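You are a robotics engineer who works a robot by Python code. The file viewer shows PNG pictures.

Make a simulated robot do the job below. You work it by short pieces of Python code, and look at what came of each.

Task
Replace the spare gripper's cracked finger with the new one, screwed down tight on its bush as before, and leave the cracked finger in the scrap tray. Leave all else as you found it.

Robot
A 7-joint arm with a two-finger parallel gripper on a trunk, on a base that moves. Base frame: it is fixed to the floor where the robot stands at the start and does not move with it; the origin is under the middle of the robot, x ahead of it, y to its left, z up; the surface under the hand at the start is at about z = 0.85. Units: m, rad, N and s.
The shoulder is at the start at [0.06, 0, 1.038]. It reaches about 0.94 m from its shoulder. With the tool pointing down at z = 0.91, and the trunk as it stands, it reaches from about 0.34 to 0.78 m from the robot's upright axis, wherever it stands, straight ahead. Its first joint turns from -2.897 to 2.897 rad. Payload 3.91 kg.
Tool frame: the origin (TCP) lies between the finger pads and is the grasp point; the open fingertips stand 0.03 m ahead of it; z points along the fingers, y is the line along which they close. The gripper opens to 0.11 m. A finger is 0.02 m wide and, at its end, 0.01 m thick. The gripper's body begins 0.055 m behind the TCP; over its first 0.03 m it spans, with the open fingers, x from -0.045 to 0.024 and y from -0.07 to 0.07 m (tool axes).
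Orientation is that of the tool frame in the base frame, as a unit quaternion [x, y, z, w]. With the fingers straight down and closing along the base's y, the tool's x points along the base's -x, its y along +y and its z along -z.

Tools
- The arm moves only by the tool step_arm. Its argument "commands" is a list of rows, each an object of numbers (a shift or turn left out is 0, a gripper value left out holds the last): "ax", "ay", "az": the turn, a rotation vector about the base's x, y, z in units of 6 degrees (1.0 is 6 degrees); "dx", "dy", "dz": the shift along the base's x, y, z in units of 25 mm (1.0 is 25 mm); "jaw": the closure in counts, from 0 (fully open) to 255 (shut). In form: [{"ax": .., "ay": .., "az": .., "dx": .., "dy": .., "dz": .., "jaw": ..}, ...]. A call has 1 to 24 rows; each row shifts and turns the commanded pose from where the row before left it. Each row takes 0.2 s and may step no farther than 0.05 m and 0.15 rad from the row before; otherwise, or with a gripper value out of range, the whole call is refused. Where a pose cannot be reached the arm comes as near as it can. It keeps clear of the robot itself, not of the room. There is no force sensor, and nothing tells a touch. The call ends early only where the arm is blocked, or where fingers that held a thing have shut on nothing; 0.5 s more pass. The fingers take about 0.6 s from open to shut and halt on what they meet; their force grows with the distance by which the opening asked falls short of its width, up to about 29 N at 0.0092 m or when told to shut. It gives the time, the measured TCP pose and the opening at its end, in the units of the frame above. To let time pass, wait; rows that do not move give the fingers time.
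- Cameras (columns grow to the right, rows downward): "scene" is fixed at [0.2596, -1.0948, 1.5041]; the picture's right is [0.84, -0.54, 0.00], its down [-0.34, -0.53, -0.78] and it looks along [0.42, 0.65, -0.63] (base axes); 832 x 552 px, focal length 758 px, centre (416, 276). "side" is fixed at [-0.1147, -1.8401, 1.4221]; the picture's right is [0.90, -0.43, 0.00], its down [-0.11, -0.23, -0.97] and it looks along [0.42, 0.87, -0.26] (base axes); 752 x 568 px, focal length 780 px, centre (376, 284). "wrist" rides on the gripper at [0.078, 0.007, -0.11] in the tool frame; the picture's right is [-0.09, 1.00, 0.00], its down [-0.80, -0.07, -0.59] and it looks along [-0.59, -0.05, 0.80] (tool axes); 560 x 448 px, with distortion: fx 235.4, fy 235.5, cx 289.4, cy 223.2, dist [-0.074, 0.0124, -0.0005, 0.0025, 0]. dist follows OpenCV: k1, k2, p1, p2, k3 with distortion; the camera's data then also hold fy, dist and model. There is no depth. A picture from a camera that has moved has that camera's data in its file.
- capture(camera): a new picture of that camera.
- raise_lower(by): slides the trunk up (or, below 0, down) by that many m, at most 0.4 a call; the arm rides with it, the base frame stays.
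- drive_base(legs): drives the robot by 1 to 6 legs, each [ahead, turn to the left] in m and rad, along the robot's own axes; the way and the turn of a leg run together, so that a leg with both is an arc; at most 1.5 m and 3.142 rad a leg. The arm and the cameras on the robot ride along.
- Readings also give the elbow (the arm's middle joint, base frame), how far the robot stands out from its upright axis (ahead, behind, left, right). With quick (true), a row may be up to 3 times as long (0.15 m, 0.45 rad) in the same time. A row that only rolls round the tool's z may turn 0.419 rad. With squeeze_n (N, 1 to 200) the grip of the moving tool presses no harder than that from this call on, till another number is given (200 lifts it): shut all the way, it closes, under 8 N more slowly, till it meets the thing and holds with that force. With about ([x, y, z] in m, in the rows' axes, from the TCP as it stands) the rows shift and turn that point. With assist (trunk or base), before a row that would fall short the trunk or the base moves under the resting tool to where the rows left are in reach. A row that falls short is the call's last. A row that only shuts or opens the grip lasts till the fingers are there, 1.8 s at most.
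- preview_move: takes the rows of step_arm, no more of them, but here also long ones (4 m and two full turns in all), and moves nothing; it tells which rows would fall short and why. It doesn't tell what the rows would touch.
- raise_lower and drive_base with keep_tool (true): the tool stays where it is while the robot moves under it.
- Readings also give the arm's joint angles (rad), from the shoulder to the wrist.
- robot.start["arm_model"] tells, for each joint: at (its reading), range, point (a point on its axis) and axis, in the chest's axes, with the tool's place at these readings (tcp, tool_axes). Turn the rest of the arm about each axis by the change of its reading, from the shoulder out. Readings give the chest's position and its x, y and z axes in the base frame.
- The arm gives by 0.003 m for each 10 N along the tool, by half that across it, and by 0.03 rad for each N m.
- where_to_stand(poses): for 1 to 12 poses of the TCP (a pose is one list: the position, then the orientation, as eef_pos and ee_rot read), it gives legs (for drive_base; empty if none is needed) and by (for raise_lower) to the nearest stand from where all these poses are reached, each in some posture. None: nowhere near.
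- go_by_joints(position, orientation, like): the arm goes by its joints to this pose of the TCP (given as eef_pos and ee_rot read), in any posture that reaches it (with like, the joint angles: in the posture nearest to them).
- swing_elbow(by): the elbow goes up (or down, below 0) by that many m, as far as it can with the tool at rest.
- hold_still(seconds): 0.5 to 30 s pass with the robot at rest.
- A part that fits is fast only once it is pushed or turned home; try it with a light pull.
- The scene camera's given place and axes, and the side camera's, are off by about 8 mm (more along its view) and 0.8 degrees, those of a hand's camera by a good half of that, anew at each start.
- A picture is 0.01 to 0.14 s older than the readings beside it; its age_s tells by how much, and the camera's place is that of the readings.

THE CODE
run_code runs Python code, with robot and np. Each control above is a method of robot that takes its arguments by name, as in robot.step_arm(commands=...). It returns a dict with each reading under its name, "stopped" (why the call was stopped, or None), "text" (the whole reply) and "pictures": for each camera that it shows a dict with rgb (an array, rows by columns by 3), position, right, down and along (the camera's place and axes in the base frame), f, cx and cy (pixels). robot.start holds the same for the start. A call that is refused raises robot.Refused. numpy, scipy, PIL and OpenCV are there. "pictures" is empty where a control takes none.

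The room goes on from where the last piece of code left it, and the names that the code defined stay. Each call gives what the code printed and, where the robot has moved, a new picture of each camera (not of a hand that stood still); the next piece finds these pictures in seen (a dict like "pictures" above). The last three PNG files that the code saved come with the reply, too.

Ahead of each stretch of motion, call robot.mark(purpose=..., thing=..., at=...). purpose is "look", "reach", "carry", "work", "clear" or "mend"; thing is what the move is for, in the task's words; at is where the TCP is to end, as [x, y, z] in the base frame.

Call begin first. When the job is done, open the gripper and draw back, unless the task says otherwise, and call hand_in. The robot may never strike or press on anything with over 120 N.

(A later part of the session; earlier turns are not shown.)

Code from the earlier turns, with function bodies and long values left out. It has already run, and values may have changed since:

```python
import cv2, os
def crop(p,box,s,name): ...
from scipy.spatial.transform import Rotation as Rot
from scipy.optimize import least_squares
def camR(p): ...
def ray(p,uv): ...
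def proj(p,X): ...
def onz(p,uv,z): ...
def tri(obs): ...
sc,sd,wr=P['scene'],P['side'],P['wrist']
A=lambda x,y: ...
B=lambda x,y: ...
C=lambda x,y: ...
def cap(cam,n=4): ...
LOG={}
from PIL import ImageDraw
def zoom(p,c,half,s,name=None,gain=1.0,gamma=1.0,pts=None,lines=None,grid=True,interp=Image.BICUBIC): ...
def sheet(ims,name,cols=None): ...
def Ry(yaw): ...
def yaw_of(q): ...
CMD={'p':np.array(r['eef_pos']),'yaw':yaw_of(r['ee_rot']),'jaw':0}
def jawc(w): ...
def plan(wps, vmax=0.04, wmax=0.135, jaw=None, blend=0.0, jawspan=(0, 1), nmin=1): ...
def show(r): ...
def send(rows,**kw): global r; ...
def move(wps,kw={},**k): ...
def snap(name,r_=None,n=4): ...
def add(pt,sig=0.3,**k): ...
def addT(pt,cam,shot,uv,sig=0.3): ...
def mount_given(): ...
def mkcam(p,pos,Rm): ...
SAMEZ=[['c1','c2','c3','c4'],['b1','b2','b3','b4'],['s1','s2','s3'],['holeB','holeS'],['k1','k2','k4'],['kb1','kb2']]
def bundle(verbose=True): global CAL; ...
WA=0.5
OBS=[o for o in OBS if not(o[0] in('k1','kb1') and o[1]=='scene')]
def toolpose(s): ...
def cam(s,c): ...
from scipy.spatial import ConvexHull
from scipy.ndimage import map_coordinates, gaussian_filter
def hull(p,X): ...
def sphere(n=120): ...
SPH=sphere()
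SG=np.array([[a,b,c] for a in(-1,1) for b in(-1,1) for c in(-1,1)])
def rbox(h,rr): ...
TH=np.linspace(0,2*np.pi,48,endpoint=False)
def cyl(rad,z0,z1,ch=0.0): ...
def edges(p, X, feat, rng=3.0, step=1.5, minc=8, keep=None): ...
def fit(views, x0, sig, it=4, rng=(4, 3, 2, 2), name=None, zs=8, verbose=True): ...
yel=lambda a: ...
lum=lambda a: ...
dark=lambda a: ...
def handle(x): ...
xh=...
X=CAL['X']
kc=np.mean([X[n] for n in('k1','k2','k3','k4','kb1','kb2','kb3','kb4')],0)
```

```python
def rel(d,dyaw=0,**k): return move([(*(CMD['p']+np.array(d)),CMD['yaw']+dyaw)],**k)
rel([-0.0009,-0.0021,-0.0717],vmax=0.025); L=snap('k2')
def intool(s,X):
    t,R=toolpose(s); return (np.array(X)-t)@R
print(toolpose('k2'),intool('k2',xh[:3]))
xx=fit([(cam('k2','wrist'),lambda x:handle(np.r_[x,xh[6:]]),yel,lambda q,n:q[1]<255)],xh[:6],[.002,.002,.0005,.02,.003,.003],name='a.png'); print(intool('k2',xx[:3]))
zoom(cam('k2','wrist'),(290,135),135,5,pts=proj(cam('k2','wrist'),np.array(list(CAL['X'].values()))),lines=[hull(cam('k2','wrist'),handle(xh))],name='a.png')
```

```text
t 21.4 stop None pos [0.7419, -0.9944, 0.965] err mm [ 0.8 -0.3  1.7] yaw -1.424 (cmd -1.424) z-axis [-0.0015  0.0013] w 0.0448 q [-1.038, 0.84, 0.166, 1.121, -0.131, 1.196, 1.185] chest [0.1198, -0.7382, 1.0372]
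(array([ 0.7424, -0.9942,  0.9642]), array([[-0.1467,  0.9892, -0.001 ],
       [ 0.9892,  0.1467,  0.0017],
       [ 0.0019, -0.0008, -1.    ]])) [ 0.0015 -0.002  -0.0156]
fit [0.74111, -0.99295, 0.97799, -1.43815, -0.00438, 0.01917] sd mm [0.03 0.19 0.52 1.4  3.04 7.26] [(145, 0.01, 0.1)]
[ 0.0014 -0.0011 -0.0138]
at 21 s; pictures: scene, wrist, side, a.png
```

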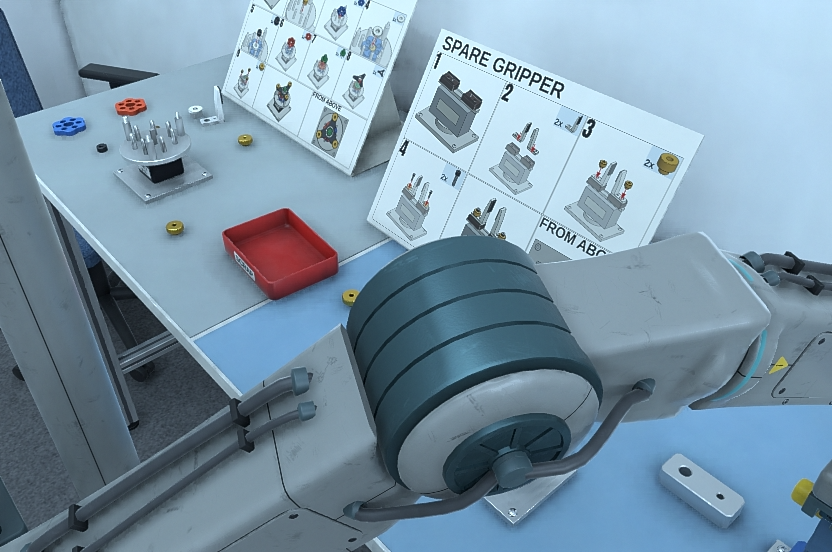

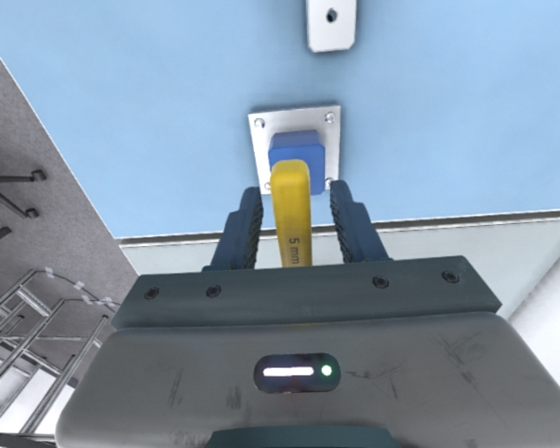

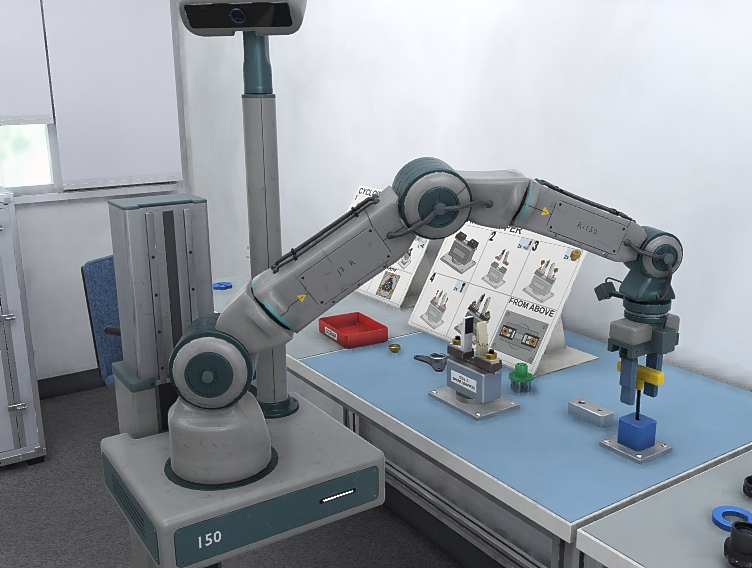

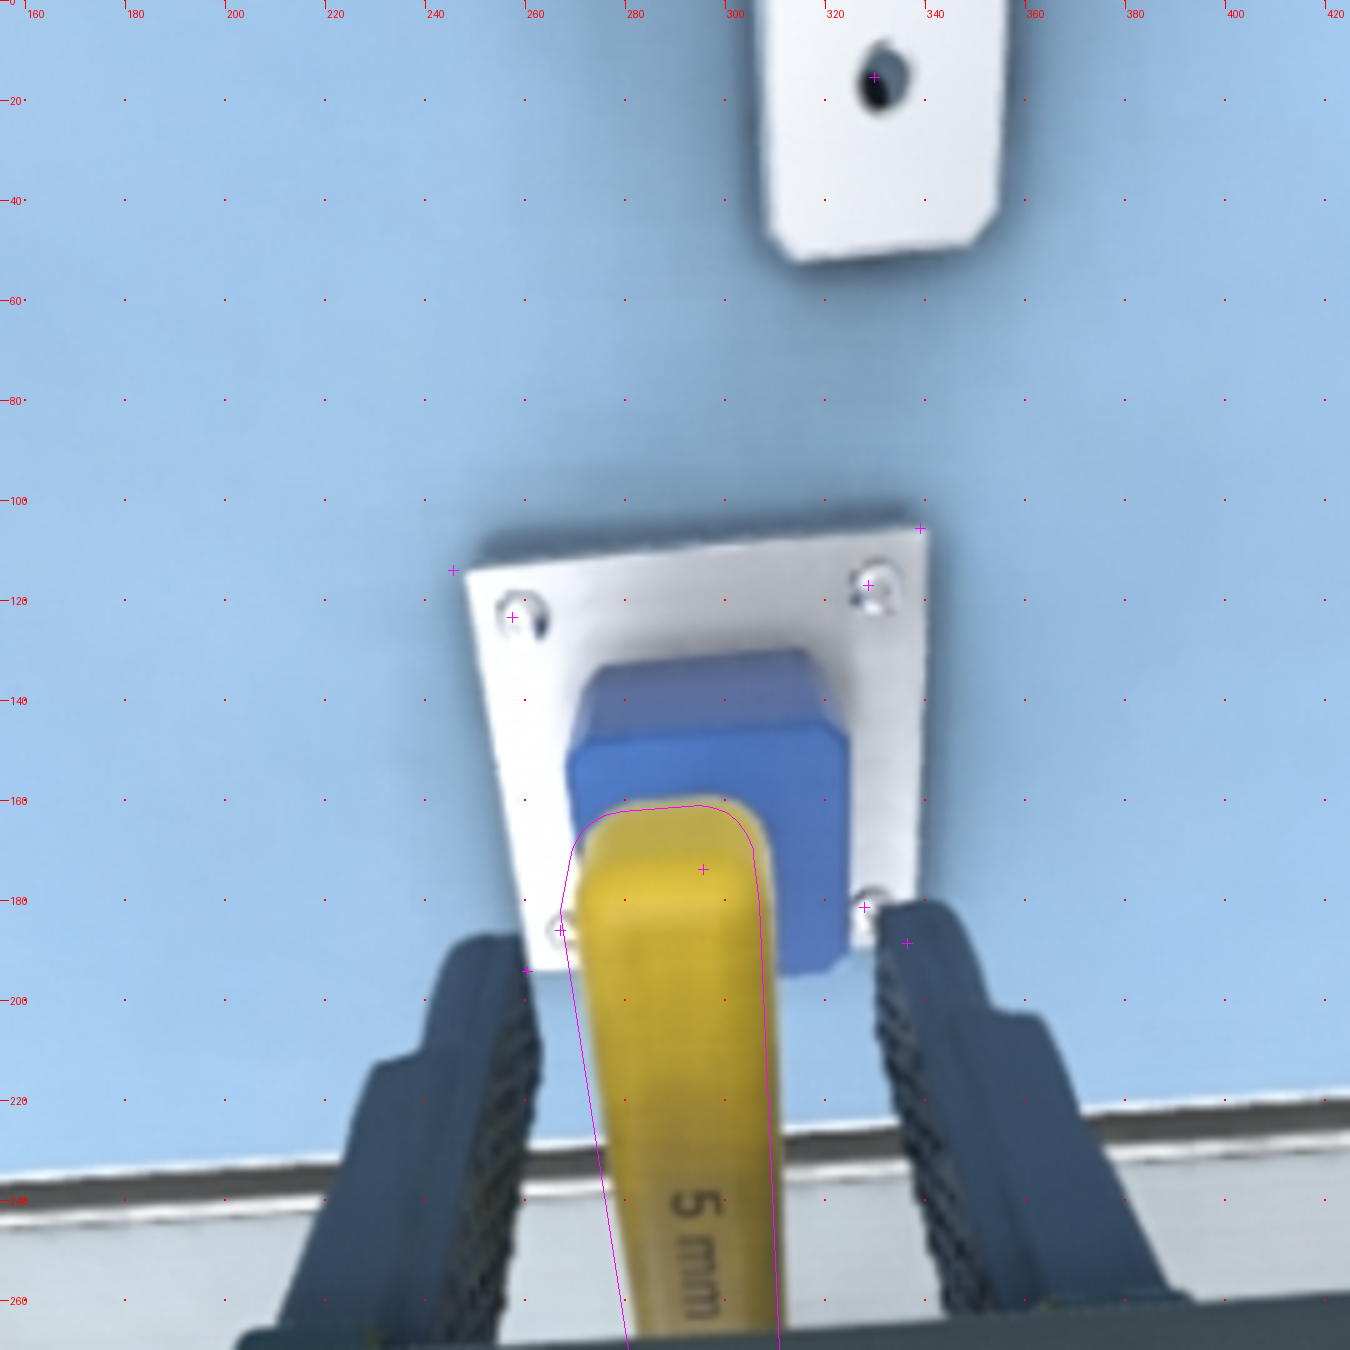

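```python
add('k1',k2=(247.6,114.2),sig=.5); add('k4',k2=(340.7,105.4),sig=.5); add('kb1',k2=(259.3,123.3)); add('kb4',k2=(330.0,117.3)); add('holeS',k2=(331.6,15.3)); add('kb3',k2=(329.4,181.4),sig=.5); add('kb2',k2=(268.6,185.8),sig=.5)
bundle(False); X=CAL['X']; kc=np.mean([X[n] for n in('k1','k2','k3','k4','kb1','kb2','kb3','kb4')],0)
xh=fit([(cam('start','scene'),handle,yel,None),(cam('start','side'),handle,yel,None),(cam('k2','wrist'),handle,yel,lambda q,n:q[1]<255),(cam('k1','wrist'),handle,yel,None)],xh,[.01,.01,.01,.2,.02,.02,.01,.003,.003,.002])
print(kc,toolpose('k2'),toolpose('k1')[0],intool('k2',xh[:3]),intool('k2',kc),CAL['mt'],CAL['tp'])
```

```text
fit [0.7406, -0.99275, 0.97976, -1.42841, -0.01016, 0.04235, 0.03952, 0.0082, 0.00987, 0.00485] sd mm [0.02 0.05 0.04 0.72 2.43 3.57 0.07 0.03 0.1  0.13] [(68, 0.04, 0.08), (78, -0.04, 0.14), (145, 0.08, 0.12), (155, -0.03, 0.07)]
[ 0.7438 -0.9928  0.8577] (array([ 0.7416, -0.9944,  0.9644]), array([[-0.1466,  0.9892, -0.0014],
       [ 0.9892,  0.1466,  0.0016],
       [ 0.0018, -0.0012, -1.    ]])) [ 0.7444 -0.9905  1.0368] [ 0.0018 -0.0008 -0.0154] [0.001  0.0026 0.1068] [ 0.0803  0.0034 -0.1086] [ 0.0096  0.0008  0.03    0.0237  0.0251  0.0458 -0.0641  0.0258  0.0064
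 -0.0882]
at 21 s; pictures: none, as the robot has not moved
```

```python
def track(ref,s,names,half=9,c='wrist',verbose=False,minv=0.8):
    # follow flat landmarks from picture ref into picture s by a plane warp
    a,b=cam(ref,c),cam(s,c); out={}; Fa,Fb=lum(a['rgbf']),lum(b['rgbf'])
    for n in names:
        Xn=CAL['X'][n]; ub=proj(b,Xn)[0]; R=half+6
        if not(R<ub[0]<560-R and R<ub[1]<255): continue
        cx,cy=int(ub[0]),int(ub[1]); g=np.mgrid[-half:half+1,-half:half+1]; uv=np.stack([g[1].ravel()+cx+.5,g[0].ravel()+cy+.5],1)
        K=np.array([[b['f'],0,b['cx']],[0,b['fy'],b['cy']],[0,0,1]]); nn=cv2.undistortPoints(uv[:,None].astype(float),K,np.array(b['dist']))[:,0]
        d=np.c_[nn,np.ones(len(nn))]@camR(b).T; W=b['position']+d*((Xn[2]-b['position'][2])/d[:,2])[:,None]; ua=proj(a,W)
        T=map_coordinates(Fa,[ua[:,1]-.5,ua[:,0]-.5],order=3,mode='nearest').reshape(2*half+1,-1).astype(np.float32)
        I=Fb[cy-R:cy+R+1,cx-R:cx+R+1].astype(np.float32); k=8
        m=cv2.matchTemplate(cv2.resize(I,None,fx=k,fy=k,interpolation=cv2.INTER_CUBIC),cv2.resize(T,None,fx=k,fy=k,interpolation=cv2.INTER_CUBIC),cv2.TM_CCOEFF_NORMED); _,v,_,loc=cv2.minMaxLoc(m)
        sh=np.array(loc)/k-6
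        if verbose: print(n,round(v,2),sh)
        if v>minv: out[n]=ub+sh
    return out
VIS={}
_tp=toolpose
def toolpose(s): return VIS[s] if s in VIS and s not in CAL['tool'] else _tp(s)
def vispose(s,obs,sp=0.001,sr=0.0015):
    t,R=_tp(s); Xs=np.array([CAL['X'][n] for n in obs]); U=np.array(list(obs.values()))
    def f(x):
        R2=cv2.Rodrigues(x[3:])[0]@R
        return np.r_[((proj(mkcam(wr,t+x[:3]+R2@CAL['mt'],R2@CAL['mR']),Xs)-U)/0.2).ravel(),x[:3]/sp,x[3:]/sr]
    so=least_squares(f,np.zeros(6),x_scale=.001,loss='soft_l1',f_scale=2); x=so.x; VIS[s]=(t+x[:3],cv2.Rodrigues(x[3:])[0]@R)
    print('vis',s,len(obs),'pts corr',np.round(x*1000,1),'pos',VIS[s][0],'minus cmd',np.round(1000*(VIS[s][0]-LOG[s]['cmd']['p']),1),'zax',VIS[s][1][:2,2],'cost %.1f'%so.cost); return VIS[s]
rel([0.0017,0.0018,0],jaw=jawc(0.027)); L=snap('k3')
vispose('k3',track('k2','k3',['k1','k4','kb1','kb4','holeS'],verbose=True,half=7)); print(intool('k3',xh[:3]),intool('k3',kc))
```

```text
t 22.0 stop None pos [0.7436, -0.993, 0.9655] err mm [ 0.8 -0.7  2.2] yaw -1.424 (cmd -1.424) z-axis [-0.003   0.0026] w 0.0267 q [-1.044, 0.843, 0.166, 1.114, -0.133, 1.199, 1.189] chest [0.1198, -0.7383, 1.0372]
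k1 1.0 [-0.125  1.375]
k4 0.99 [0.   1.75]
kb1 0.92 [-0.625  1.875]
kb4 0.75 [-0.375  1.375]
holeS 0.99 [-0.5  2. ]
vis k3 4 pts corr [ 0.2  1.2 -0.9  0.2  0.3 -0.1] pos [ 0.7437 -0.9919  0.9637] minus cmd [0.9 0.4 0.4] zax [-0.0024  0.0033] cost 5.3
[-0.0003 -0.0032 -0.0161] [-0.0013  0.0002  0.106 ]
at 22 s; pictures: scene, wrist, side
```

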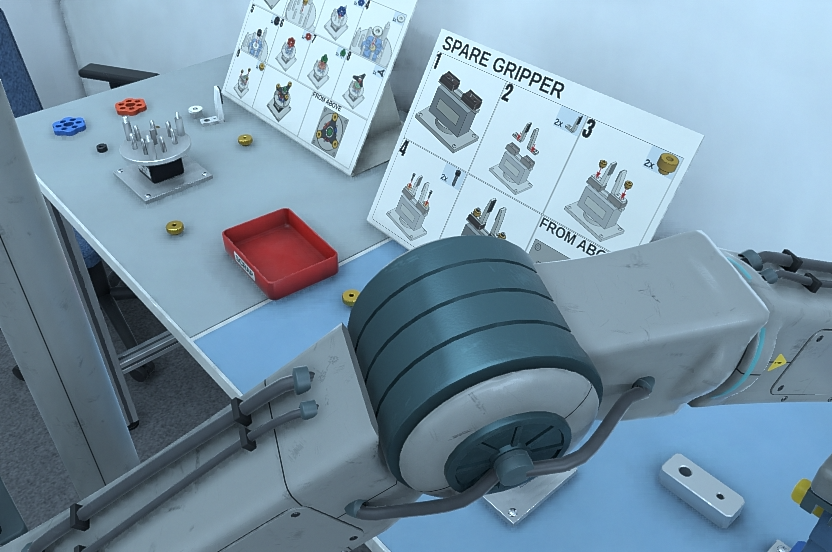

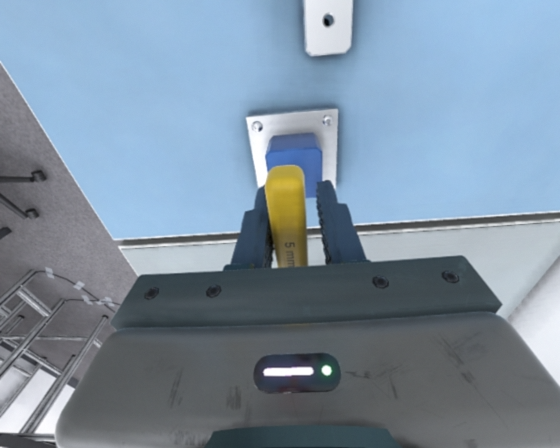

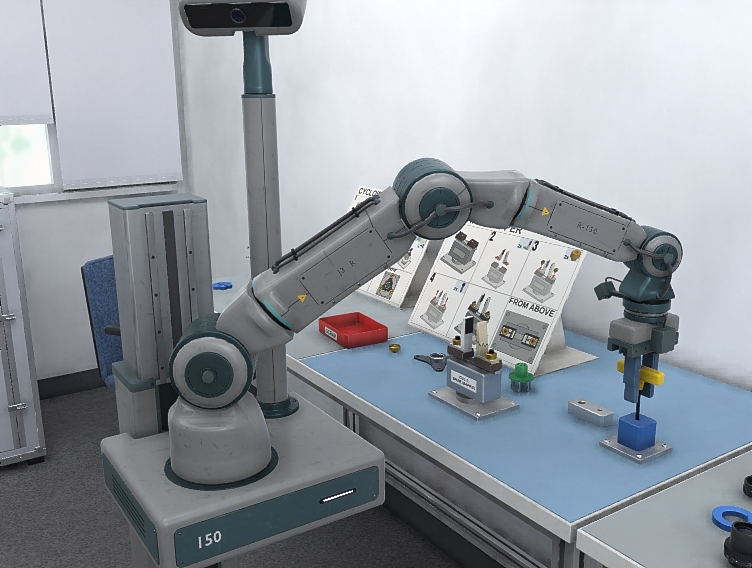

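```python
send([{'jaw':255}]); snap('k4'); KEYHOME={k:np.copy(v) for k,v in CMD.items()}
robot.mark(purpose='carry',thing='T-handle key',at=[0.619,-0.765,1.075])
rel([0,0,0.075],vmax=0.025); L=snap('k5')
sheet([zoom(L['side'],(640,370),60,7),zoom(L['wrist'],(290,190),60,7)],'a.png')
```

```text
t 22.6 stop None pos [0.7439, -0.9929, 0.966] err mm [ 1.1 -0.6  2.7] yaw -1.424 (cmd -1.424) z-axis [-0.003   0.0026] w 0.0161 q [-1.044, 0.843, 0.166, 1.11, -0.133, 1.201, 1.189] chest [0.1198, -0.7382, 1.0372]
t 23.9 stop None pos [0.7445, -0.9928, 1.0384] err mm [ 1.7 -0.5  0.1] yaw -1.424 (cmd -1.424) z-axis [-0.0015  0.0013] w 0.0161 q [-1.051, 0.796, 0.168, 0.983, -0.122, 1.374, 1.18] chest [0.1199, -0.7383, 1.0372]
at 24 s; pictures: scene, wrist, side, a.png
```

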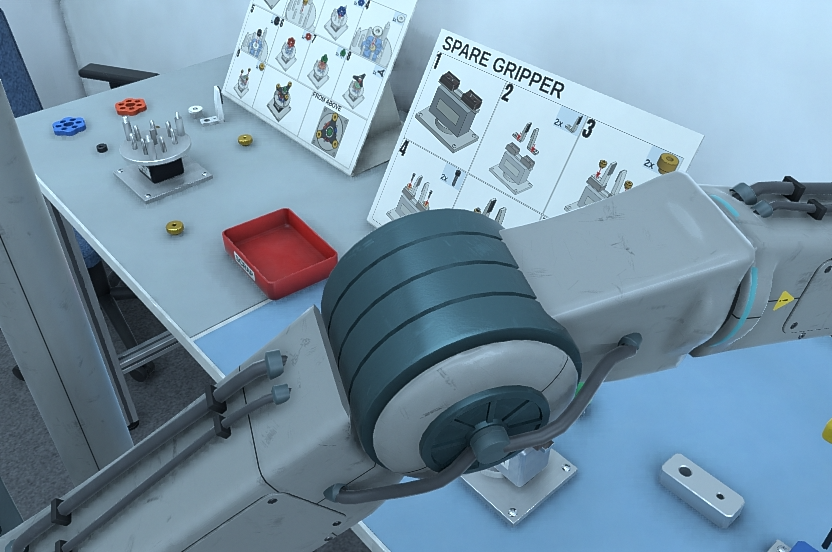

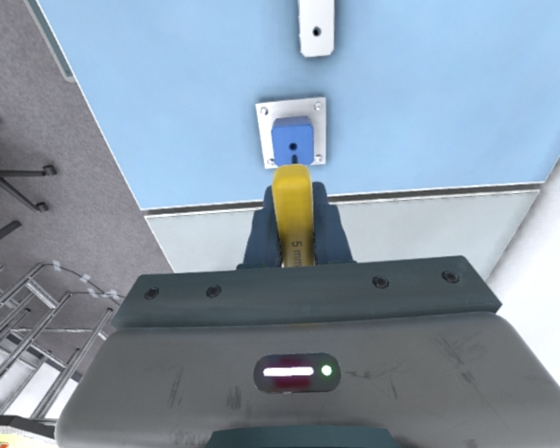

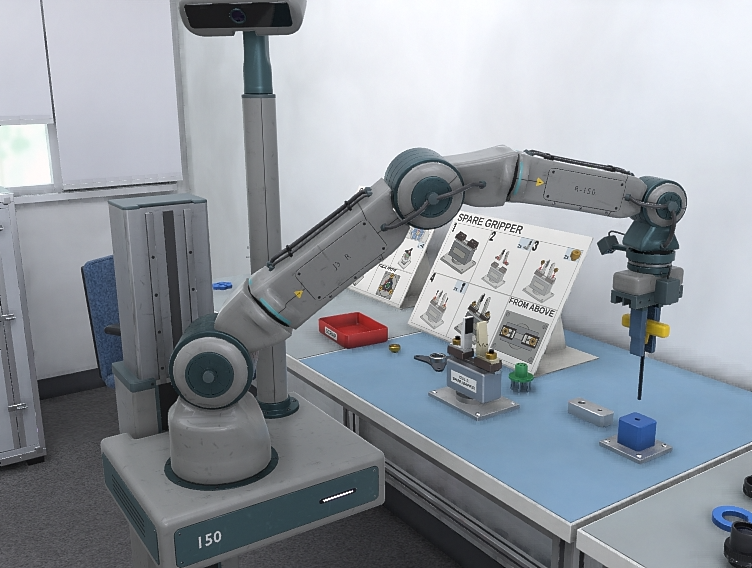

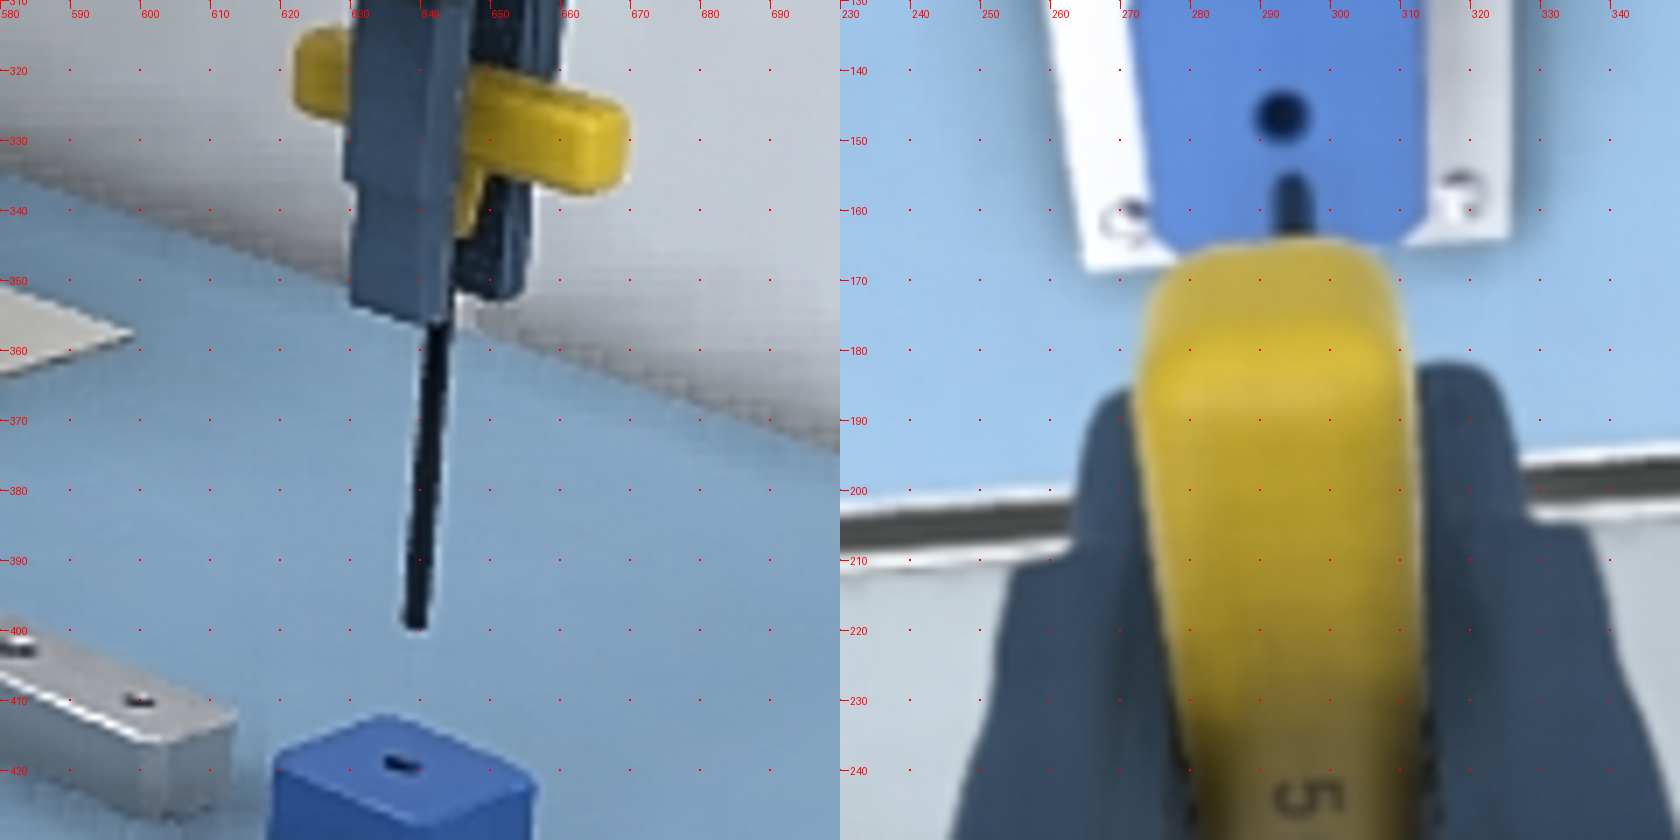

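```python
ob=track('k1','k5',['k1','k4','kb1','kb4','holeS','k3','k2','kb3'],half=5)
for n,uv in ob.items(): add(n,k5=tuple(uv),sig=.4)
add('khole',k5=(293.1,146.6)); bundle(False); print(toolpose('k5'),CAL['X']['khole'])
vispose('k4',track('k2','k4',['k1','k4','kb1','kb4','holeS'],half=7))
def shaft(s,Lvis=0.06):
    t,R=toolpose(s)
    def m(x):
        c=cyl(x[3],-Lvis,0,0.0004); c=c+np.array([x[0],x[1],0])*(1+c[:,2:3]/0.12)+np.array([0,0,x[2]])
        return t+c@R.T
    return m
xk=fit([(cam('k5','wrist'),shaft('k5'),dark,lambda q,n:q[1]<162),(cam('k5','side'),shaft('k5'),dark,lambda q,n:q[1]>364)],[0,0,0.105,0.0027],[.003,.003,.01,.0002],name='a.png')
head=lambda x:cyl(x[3],x[2]-x[4],x[2],0.0004)+[x[0],x[1],0]
xs=fit([(cam('start','scene'),head,dark,None),(cam('start','side'),head,dark,None),(cam('w1','wrist'),head,dark,None)],[*CAL['X']['scr'][:2],0.964,0.005,0.006],[.002,.002,.002,.001,.001],rng=(2,),name='b.png')
xb=fit([(cam('start','scene'),head,yel,None),(cam('start','side'),head,yel,None),(cam('w1','wrist'),head,yel,None)],[*CAL['X']['scr'][:2],0.958,0.01,0.01],[.002,.002,.002,.001,.003],rng=(3,2),name='c.png')
xs2=fit([(cam('start','scene'),head,dark,None),(cam('driven','wrist'),head,dark,None),(cam('w1','wrist'),head,dark,None)],[*CAL['X']['sok'][:2],0.964,0.005,0.006],[.002,.002,.002,.001,.001],rng=(2,))
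print(tri([(cam('start','scene'),(522.2,363.8)),(cam('w1','wrist'),(296,117.3))]),tri([(cam('start','scene'),(493.5,343.2)),(cam('w1','wrist'),(334,75.5))]))
```

```text
(array([ 0.7444, -0.9911,  1.0387]), array([[-0.1476,  0.989 , -0.0016],
       [ 0.989 ,  0.1476,  0.0017],
       [ 0.0019, -0.0013, -1.    ]])) [ 0.7437 -0.9932  0.8997]
vis k4 4 pts corr [ 0.2  0.9 -0.7  0.1 -0.   1. ] pos [ 0.744  -0.9922  0.9646] minus cmd [1.2 0.1 1.3] zax [-0.0025  0.0031] cost 1.6
fit [-0.00158, 0.00043, 0.10591, 0.00263] sd mm [0.13 0.12 0.3  0.06] [(12, -0.01, 0.13), (49, 0.0, 0.15)]
fit [0.61956, -0.76508, 0.96377, 0.00454, 0.00604] sd mm [0.08 0.08 0.22 0.07 0.31] [(23, 0.08, 0.13), (12, -0.19, 0.2), (23, -0.04, 0.07)]
fit [0.61977, -0.76524, 0.9577, 0.00966, 0.00791] sd mm [0.09 0.07 0.23 0.07 0.3 ] [(45, 0.03, 0.27), (22, -0.5, 0.5), (45, 0.07, 0.27)]
fit [0.60649, -0.67396, 0.96354, 0.00459, 0.00578] sd mm [0.06 0.07 0.25 0.05 0.34] [(22, 0.11, 0.12), (17, -0.25, 0.25), (29, -0.02, 0.09)]
(array([ 0.6151, -0.738 ,  1.0081]), [array([-0.3,  0. ]), array([0. , 0.4])]) (array([ 0.6101, -0.7013,  1.0078]), [array([-0.1, -0. ]), array([-0. ,  0.1])])
at 24 s; pictures: a.png, b.png, c.png
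```

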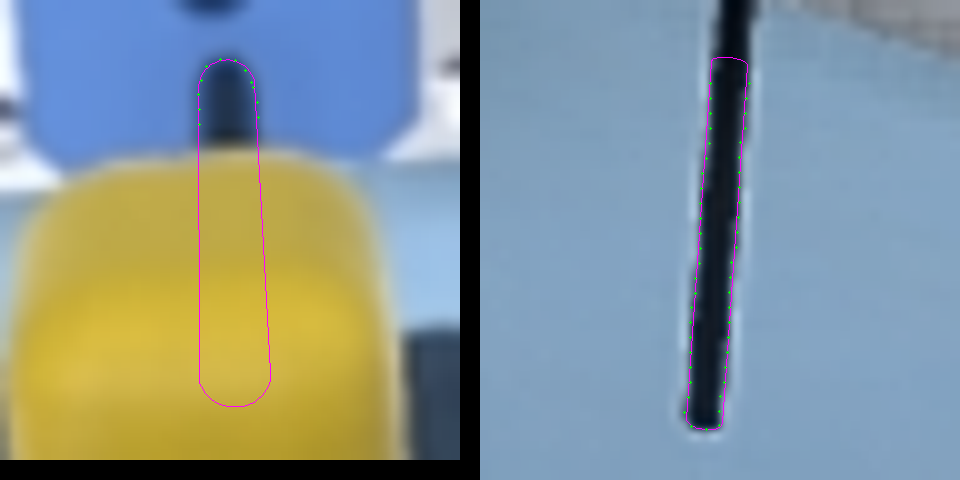

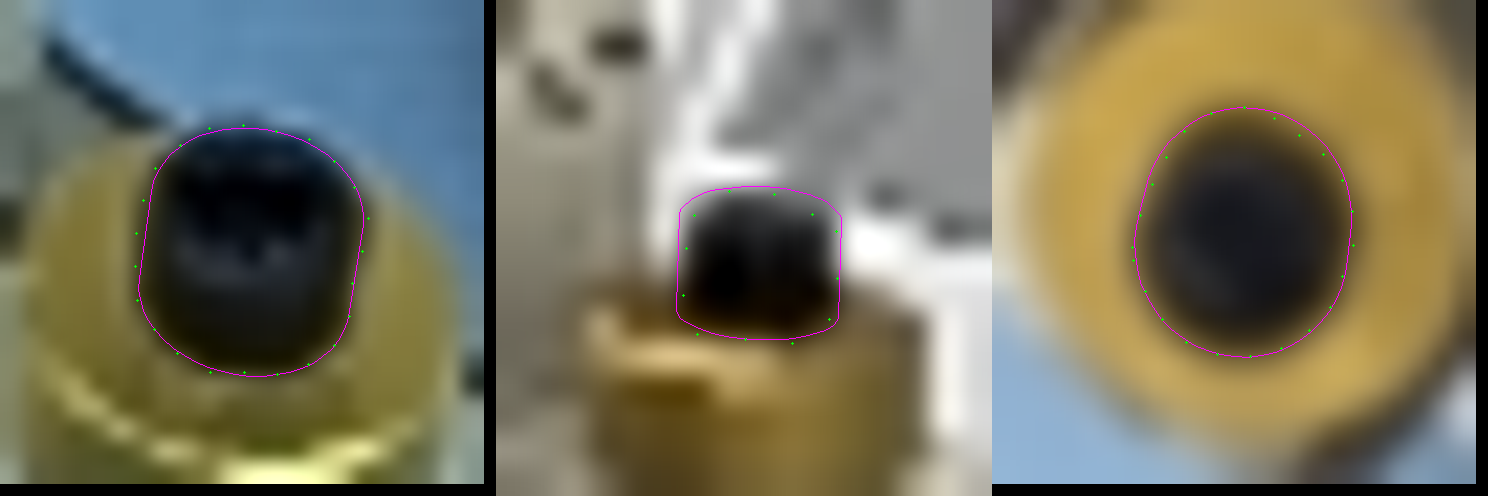

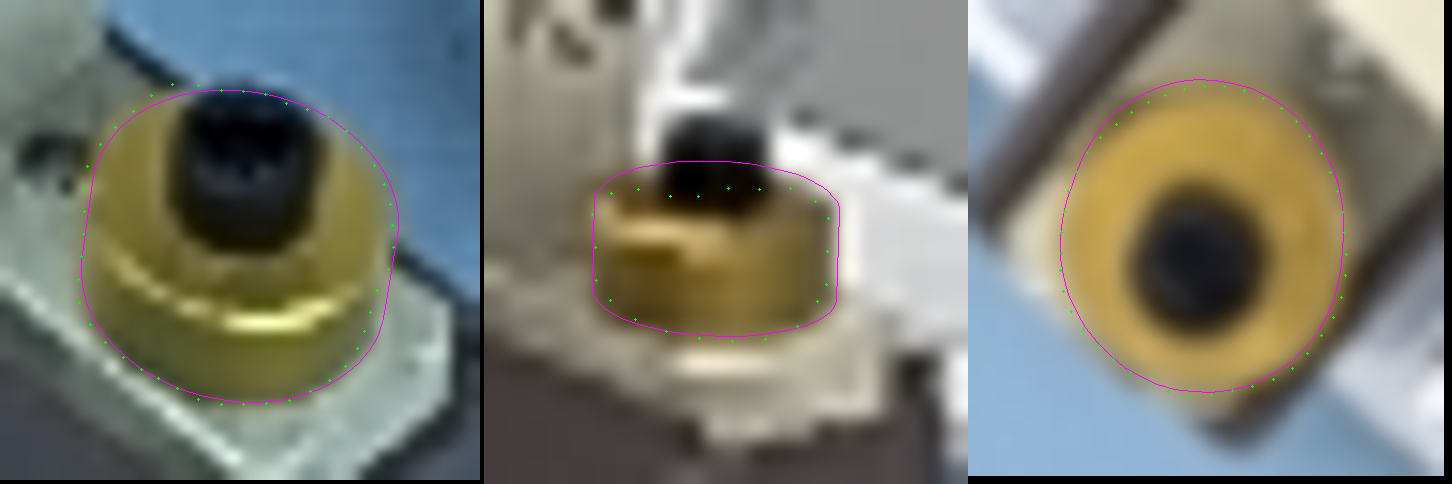

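```python
SC=np.array([0.6196,-0.7651,0.9638]); TIP=xk[:3].copy()
yaw=-2.72; tgt=SC+[0,0,0.008]-Ry(yaw).apply(TIP)-np.array([0.001,0.0002,0.001]); print(tgt)
robot.mark(purpose='carry',thing='T-handle key',at=[float(v) for v in np.round(tgt,4)])
move([(0.725,-0.96,1.085,-1.6),(tgt[0]+0.003,tgt[1]-0.006,1.10,yaw),(*tgt,yaw)],blend=0.03,vmax=0.035); L=snap('u1')
def look(s,name='a.png',c=None,extra=None,h=(35,22,45)):
    c=SC if c is None else c; ims=[]
    for k,hh in zip(('scene','side','wrist'),h):
        p=cam(s,k); ims.append(zoom(p,proj(p,c)[0],hh,630//(2*hh),lines=None if extra is None else [hull(p,e) for e in extra]))
    sheet(ims,name)
look('u1')
zoom(cam('u1','wrist'),(290,150),110,6,pts=proj(cam('u1','wrist'),np.array(list(CAL['X'].values()))),name='b.png')
```

```text
[ 0.6199 -0.7643  1.0767]
t 26.7 stop None pos [0.6211, -0.764, 1.077] err mm [1.2 0.3 0.3] yaw -2.714 (cmd -2.720) z-axis [ 0.0028 -0.0035] w 0.0161 q [-1.504, 0.325, 0.003, 1.655, -0.003, 1.161, 2.789] chest [0.1198, -0.7381, 1.0372]
at 27 s; pictures: scene, wrist, side, a.png, b.png
```

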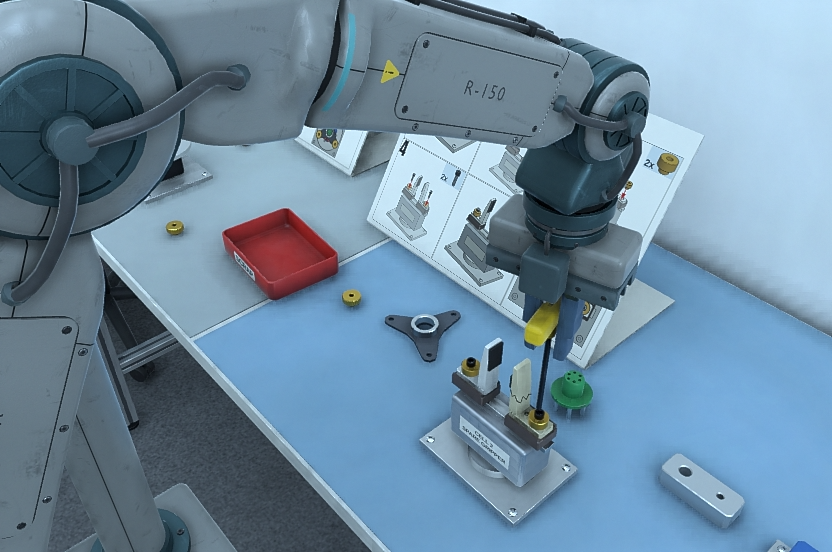

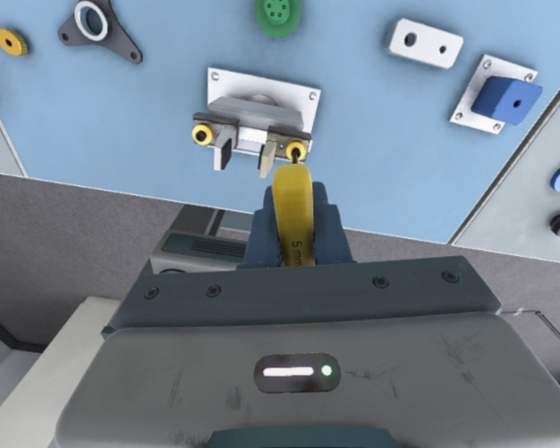

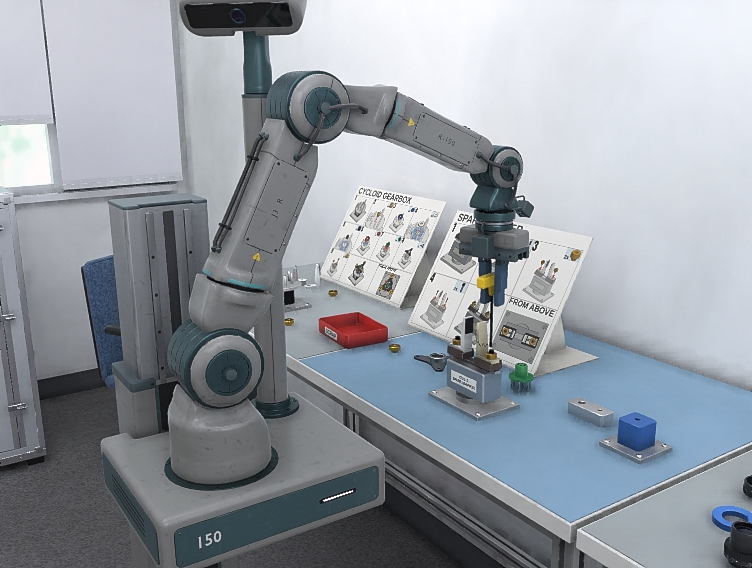

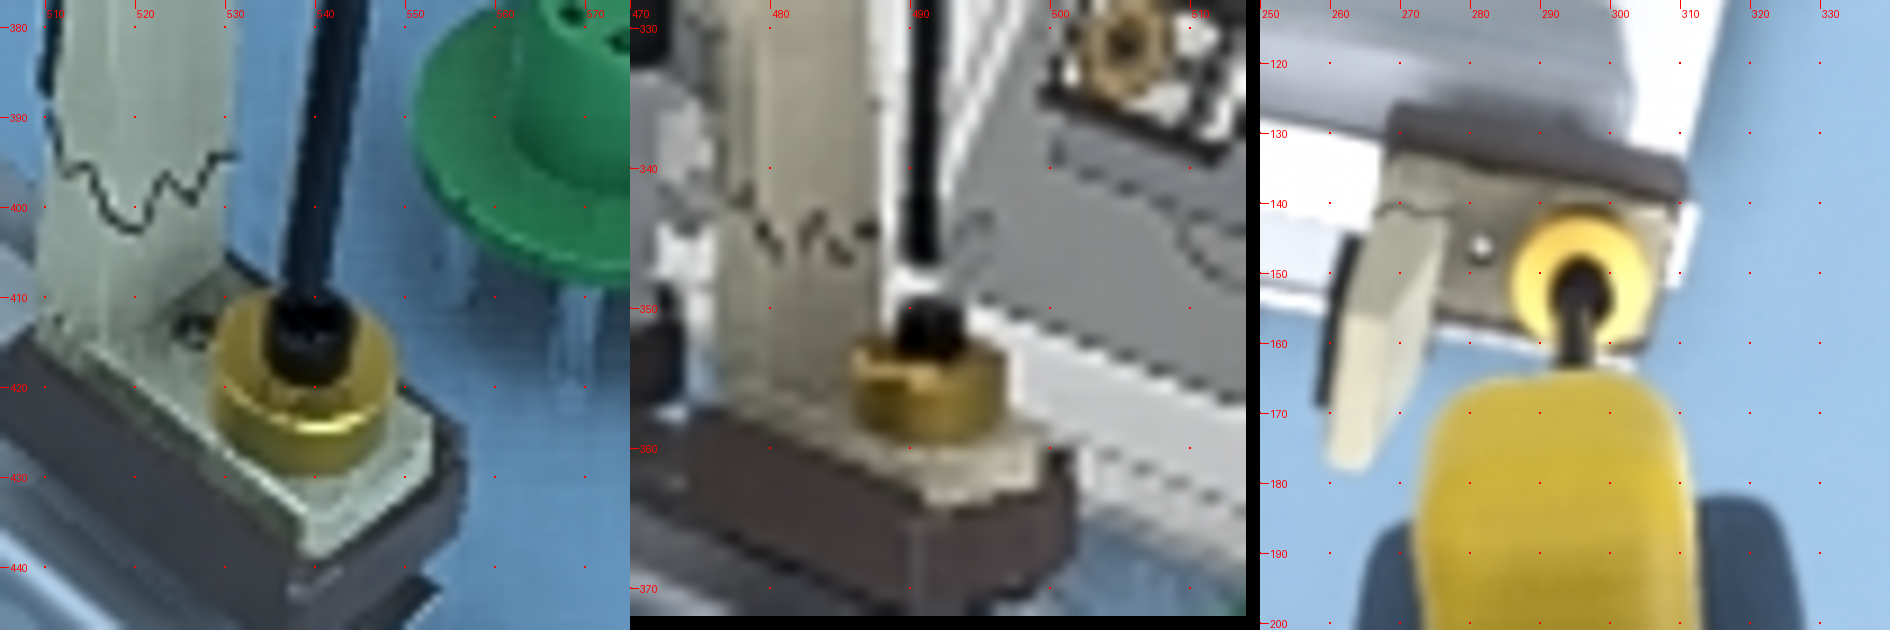

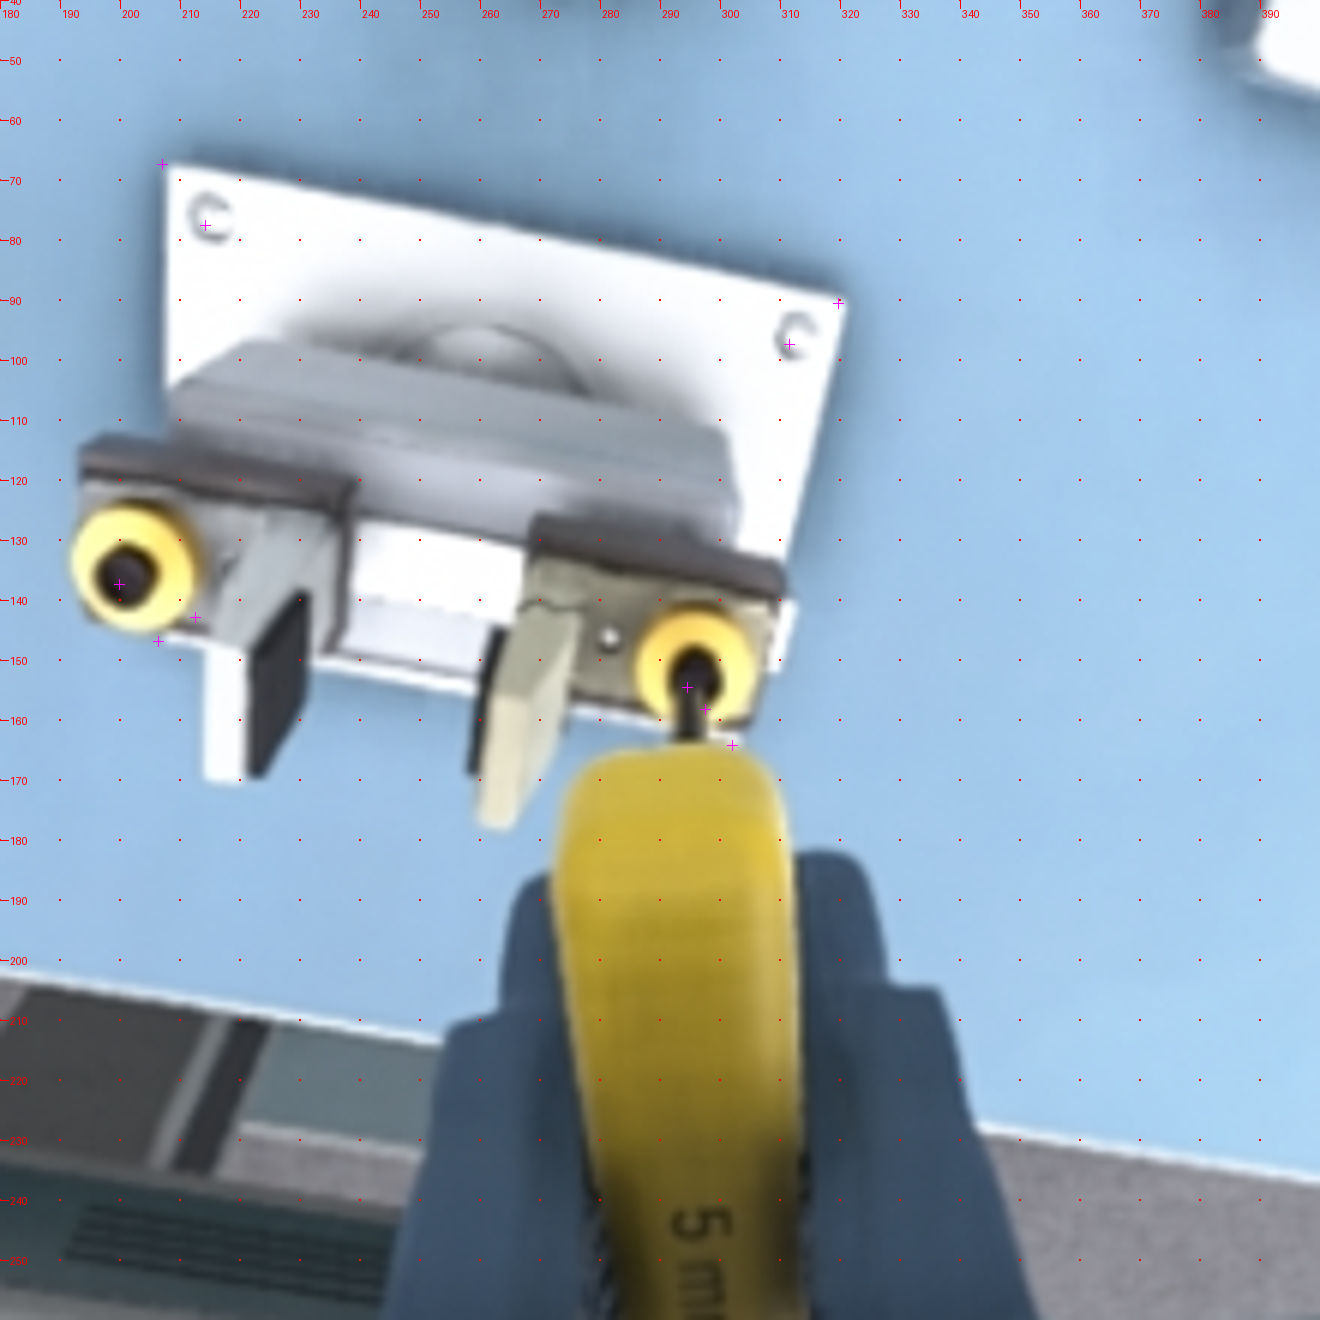

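```python
add('c4',u1=(207.6,66.8),sig=.5); add('c3',u1=(321.3,89.6),sig=.5); add('b4',u1=(215.2,76.2)); add('b3',u1=(312.7,95.9)); add('sok',u1=(201.1,136.1),sig=.25)
ob=track('w1','u1',['holeB','holeS','k1','k4'],half=6,verbose=True); ob.update(track('driven','u1',['ring','s1','s2'],half=7,verbose=True)); ob.update(track('k5','u1',['khole','k2'],half=6,verbose=True))
for n,uv in ob.items(): add(n,u1=tuple(uv),sig=.4)
SP=0.0007;SR=0.0015
bundle()
```

```text
holeB 0.94 [ 1.125 -1.25 ]
holeS 0.97 [ 1.625 -1.375]
k1 0.97 [ 1.375 -1.125]
k4 0.93 [ 1.375 -0.25 ]
ring 0.74 [ 2.5 -1. ]
s1 0.97 [1.375 0.5  ]
s2 0.62 [ 6.   -3.75]
khole 0.99 [ 2.    -1.125]
k2 0.96 [ 2.25  -0.375]
cost 45.08218059426767 rms 0.19103034895659438 cams [[ 0.0043 -0.0033 -0.0111  0.0074  0.0106  0.0088]
 [ 0.0013  0.002  -0.0012  0.0079 -0.0013  0.0091]
 [ 0.0032 -0.004   0.0009  0.0001 -0.0034 -0.0009]] 
mount [ 0.0801  0.0035 -0.1086] [0.0004 0.0001 0.001  0.0016 0.0009 0.0008] tp [ 0.0096  0.0008  0.03    0.0234  0.0252  0.0458 -0.0639  0.0255  0.0064
 -0.0881]
driven [ 0.6 -0.1 -0.  -0.5 -0.6  0.4]
k1 [ 0.5 -0.1 -0.1 -0.  -0.3 -0.1]
k2 [-0.6 -0.4  0.1 -0.2  0.4 -0.4]
k5 [0.  0.6 0.4 0.6 0.  0.1]
start [-0.2 -0.  -0.3  0.   0.1 -0.2]
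u1 [-0.9  0.4  0.1  1.2  0.5 -0.8]
w1 [ 0.5 -0.3 -0.2  0.  -0.2  0.9]
b1 [ 0.5641 -0.6655  0.8585] [0.5 0.5 1.2]
b2 [ 0.5816 -0.7858  0.8585] [0.4 0.4 1.2]
b3 [ 0.6627 -0.7743  0.8585] [0.4 0.4 1.2]
b4 [ 0.6454 -0.6539  0.8585] [0.5 0.5 1.2]
c1 [ 0.5547 -0.6576  0.8566] [0.6 0.7 1.3]
c2 [ 0.5745 -0.7958  0.8566] [0.5 0.5 1.3]
c3 [ 0.673  -0.7814  0.8566] [0.5 0.5 1.3]
c4 [ 0.6528 -0.6431  0.8566] [0.6 0.6 1.3]
green [ 0.7277 -0.7075  0.8989] [0.5 0.4 1.2]
holeB [ 0.7534 -0.8508  0.8719] [0.5 0.5 1.3]
holeS [ 0.7591 -0.8904  0.8719] [0.4 0.4 1.2]
k1 [ 0.6988 -0.96    0.8569] [0.5 0.5 1.3]
k2 [ 0.7107 -1.0388  0.8569] [0.5 0.7 1.3]
k3 [ 0.7891 -1.027   0.8569] [0.6 0.7 1.3]
k4 [ 0.7776 -0.9486  0.8569] [0.5 0.5 1.3]
kb1 [ 0.709  -0.9669  0.8588] [0.4 0.5 1.3]
kb2 [ 0.7177 -1.0276  0.8588] [0.5 0.7 1.3]
kb3 [ 0.7786 -1.0188  0.8588] [0.5 0.7 1.3]
kb4 [ 0.77   -0.9581  0.8588] [0.5 0.5 1.3]
khole [ 0.7438 -0.9933  0.9   ] [0.5 0.6 1.3]
nfh [0.6355 0.1831 0.8571] [1.6 1.4 2.1]
nft [0.6628 0.1798 0.9178] [1.9 1.7 2.3]
nut1 [0.6637 0.0704 0.8633] [1.5 1.4 2. ]
nut2 [ 0.468  -0.1229  0.8631] [1.  1.3 1.6]
red [0.5339 0.3193 0.86  ] [1.7 1.9 2.8]
ring [ 0.6591 -0.5116  0.864 ] [0.7 0.8 1.4]
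s1 [ 0.6331 -0.4725  0.8547] [0.6 0.8 1.3]
s2 [ 0.6378 -0.5537  0.8547] [0.6 0.7 1.3]
s3 [ 0.706  -0.5089  0.8547] [0.7 0.8 1.3]
scr [ 0.6199 -0.7653  0.9607] [0.4 0.4 1.2]
sok [ 0.6068 -0.6741  0.9606] [0.4 0.4 1.1]
at 27 s; pictures: none, as the robot has not moved
```

```python
xs=fit([(cam('start','scene'),head,dark,None),(cam('start','side'),head,dark,None),(cam('w1','wrist'),head,dark,None),(cam('u1','wrist'),head,dark,lambda q,n:n[1]<0.5)],xs,[.002,.002,.002,.001,.001],rng=(2,),name='b.png'); SC=xs[:3].copy()
def wshaft(x):
    c=cyl(x[5],0,0.06); c[:,0]+=c[:,2]*x[3]; c[:,1]+=c[:,2]*x[4]; return c+x[:3]
def keyfit(s,name=None,tipseen=False):
    t,R=toolpose(s); tip=t+R@TIP; ax=R@(np.array([0,0,-0.015])-TIP); ax/=ax[2]
    a,b=cam(s,'scene'),cam(s,'side'); ua=proj(a,tip)[0]; ub=proj(b,tip)[0]
    x=fit([(a,wshaft,dark,lambda q,n:abs(n[0])>.9 and ua[1]-40<q[1]<min(ua[1]-2,405)),(b,wshaft,dark,lambda q,n:(abs(n[0])>.9 and ub[1]-28<q[1]<min(ub[1]-1,345.5)) or (tipseen and n[1]>.5))],[*tip,ax[0],ax[1],0.0027],[.0005,.0005,.001,.003,.003,.0003],rng=(3,2),name=name,verbose=False)
    print(s,'tip by tool - screw',np.round(1000*(tip-SC),2),'tip fitted - screw',np.round(1000*(x[:3]-SC),2),'tilt',ax[:2],x[3:5],'r',x[5]); return x
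xk=fit([(cam('k5','wrist'),shaft('k5'),dark,lambda q,n:q[1]<162),(cam('k5','side'),shaft('k5'),dark,lambda q,n:q[1]>364),(cam('u1','side'),shaft('u1'),dark,lambda q,n:q[1]>320),(cam('u1','scene'),shaft('u1'),dark,lambda q,n:365<q[1]<403 and abs(n[0])>.9)],xk,[.003,.003,.01,.0002],rng=(2,)); TIP=xk[:3].copy()
x=keyfit('u1','a.png',True)
```

```text
fit [0.61997, -0.76532, 0.96366, 0.00451, 0.00611] sd mm [0.07 0.06 0.2  0.06 0.29] [(23, 0.1, 0.11), (12, -0.17, 0.17), (23, -0.01, 0.09), (15, -0.05, 0.13)]
fit [-0.00175, 0.00024, 0.10651, 0.00248] sd mm [0.1  0.05 0.37 0.03] [(12, 0.05, 0.06), (49, 0.06, 0.15), (37, -0.18, 0.2), (51, 0.03, 0.11)]
u1 tip by tool - screw [-0.94  1.19  6.73] tip fitted - screw [-1.47  0.7   5.98] tilt [0.0106 0.0096] [0.0108 0.0099] r 0.002421262626694766
at 27 s; pictures: b.png, a.png
```

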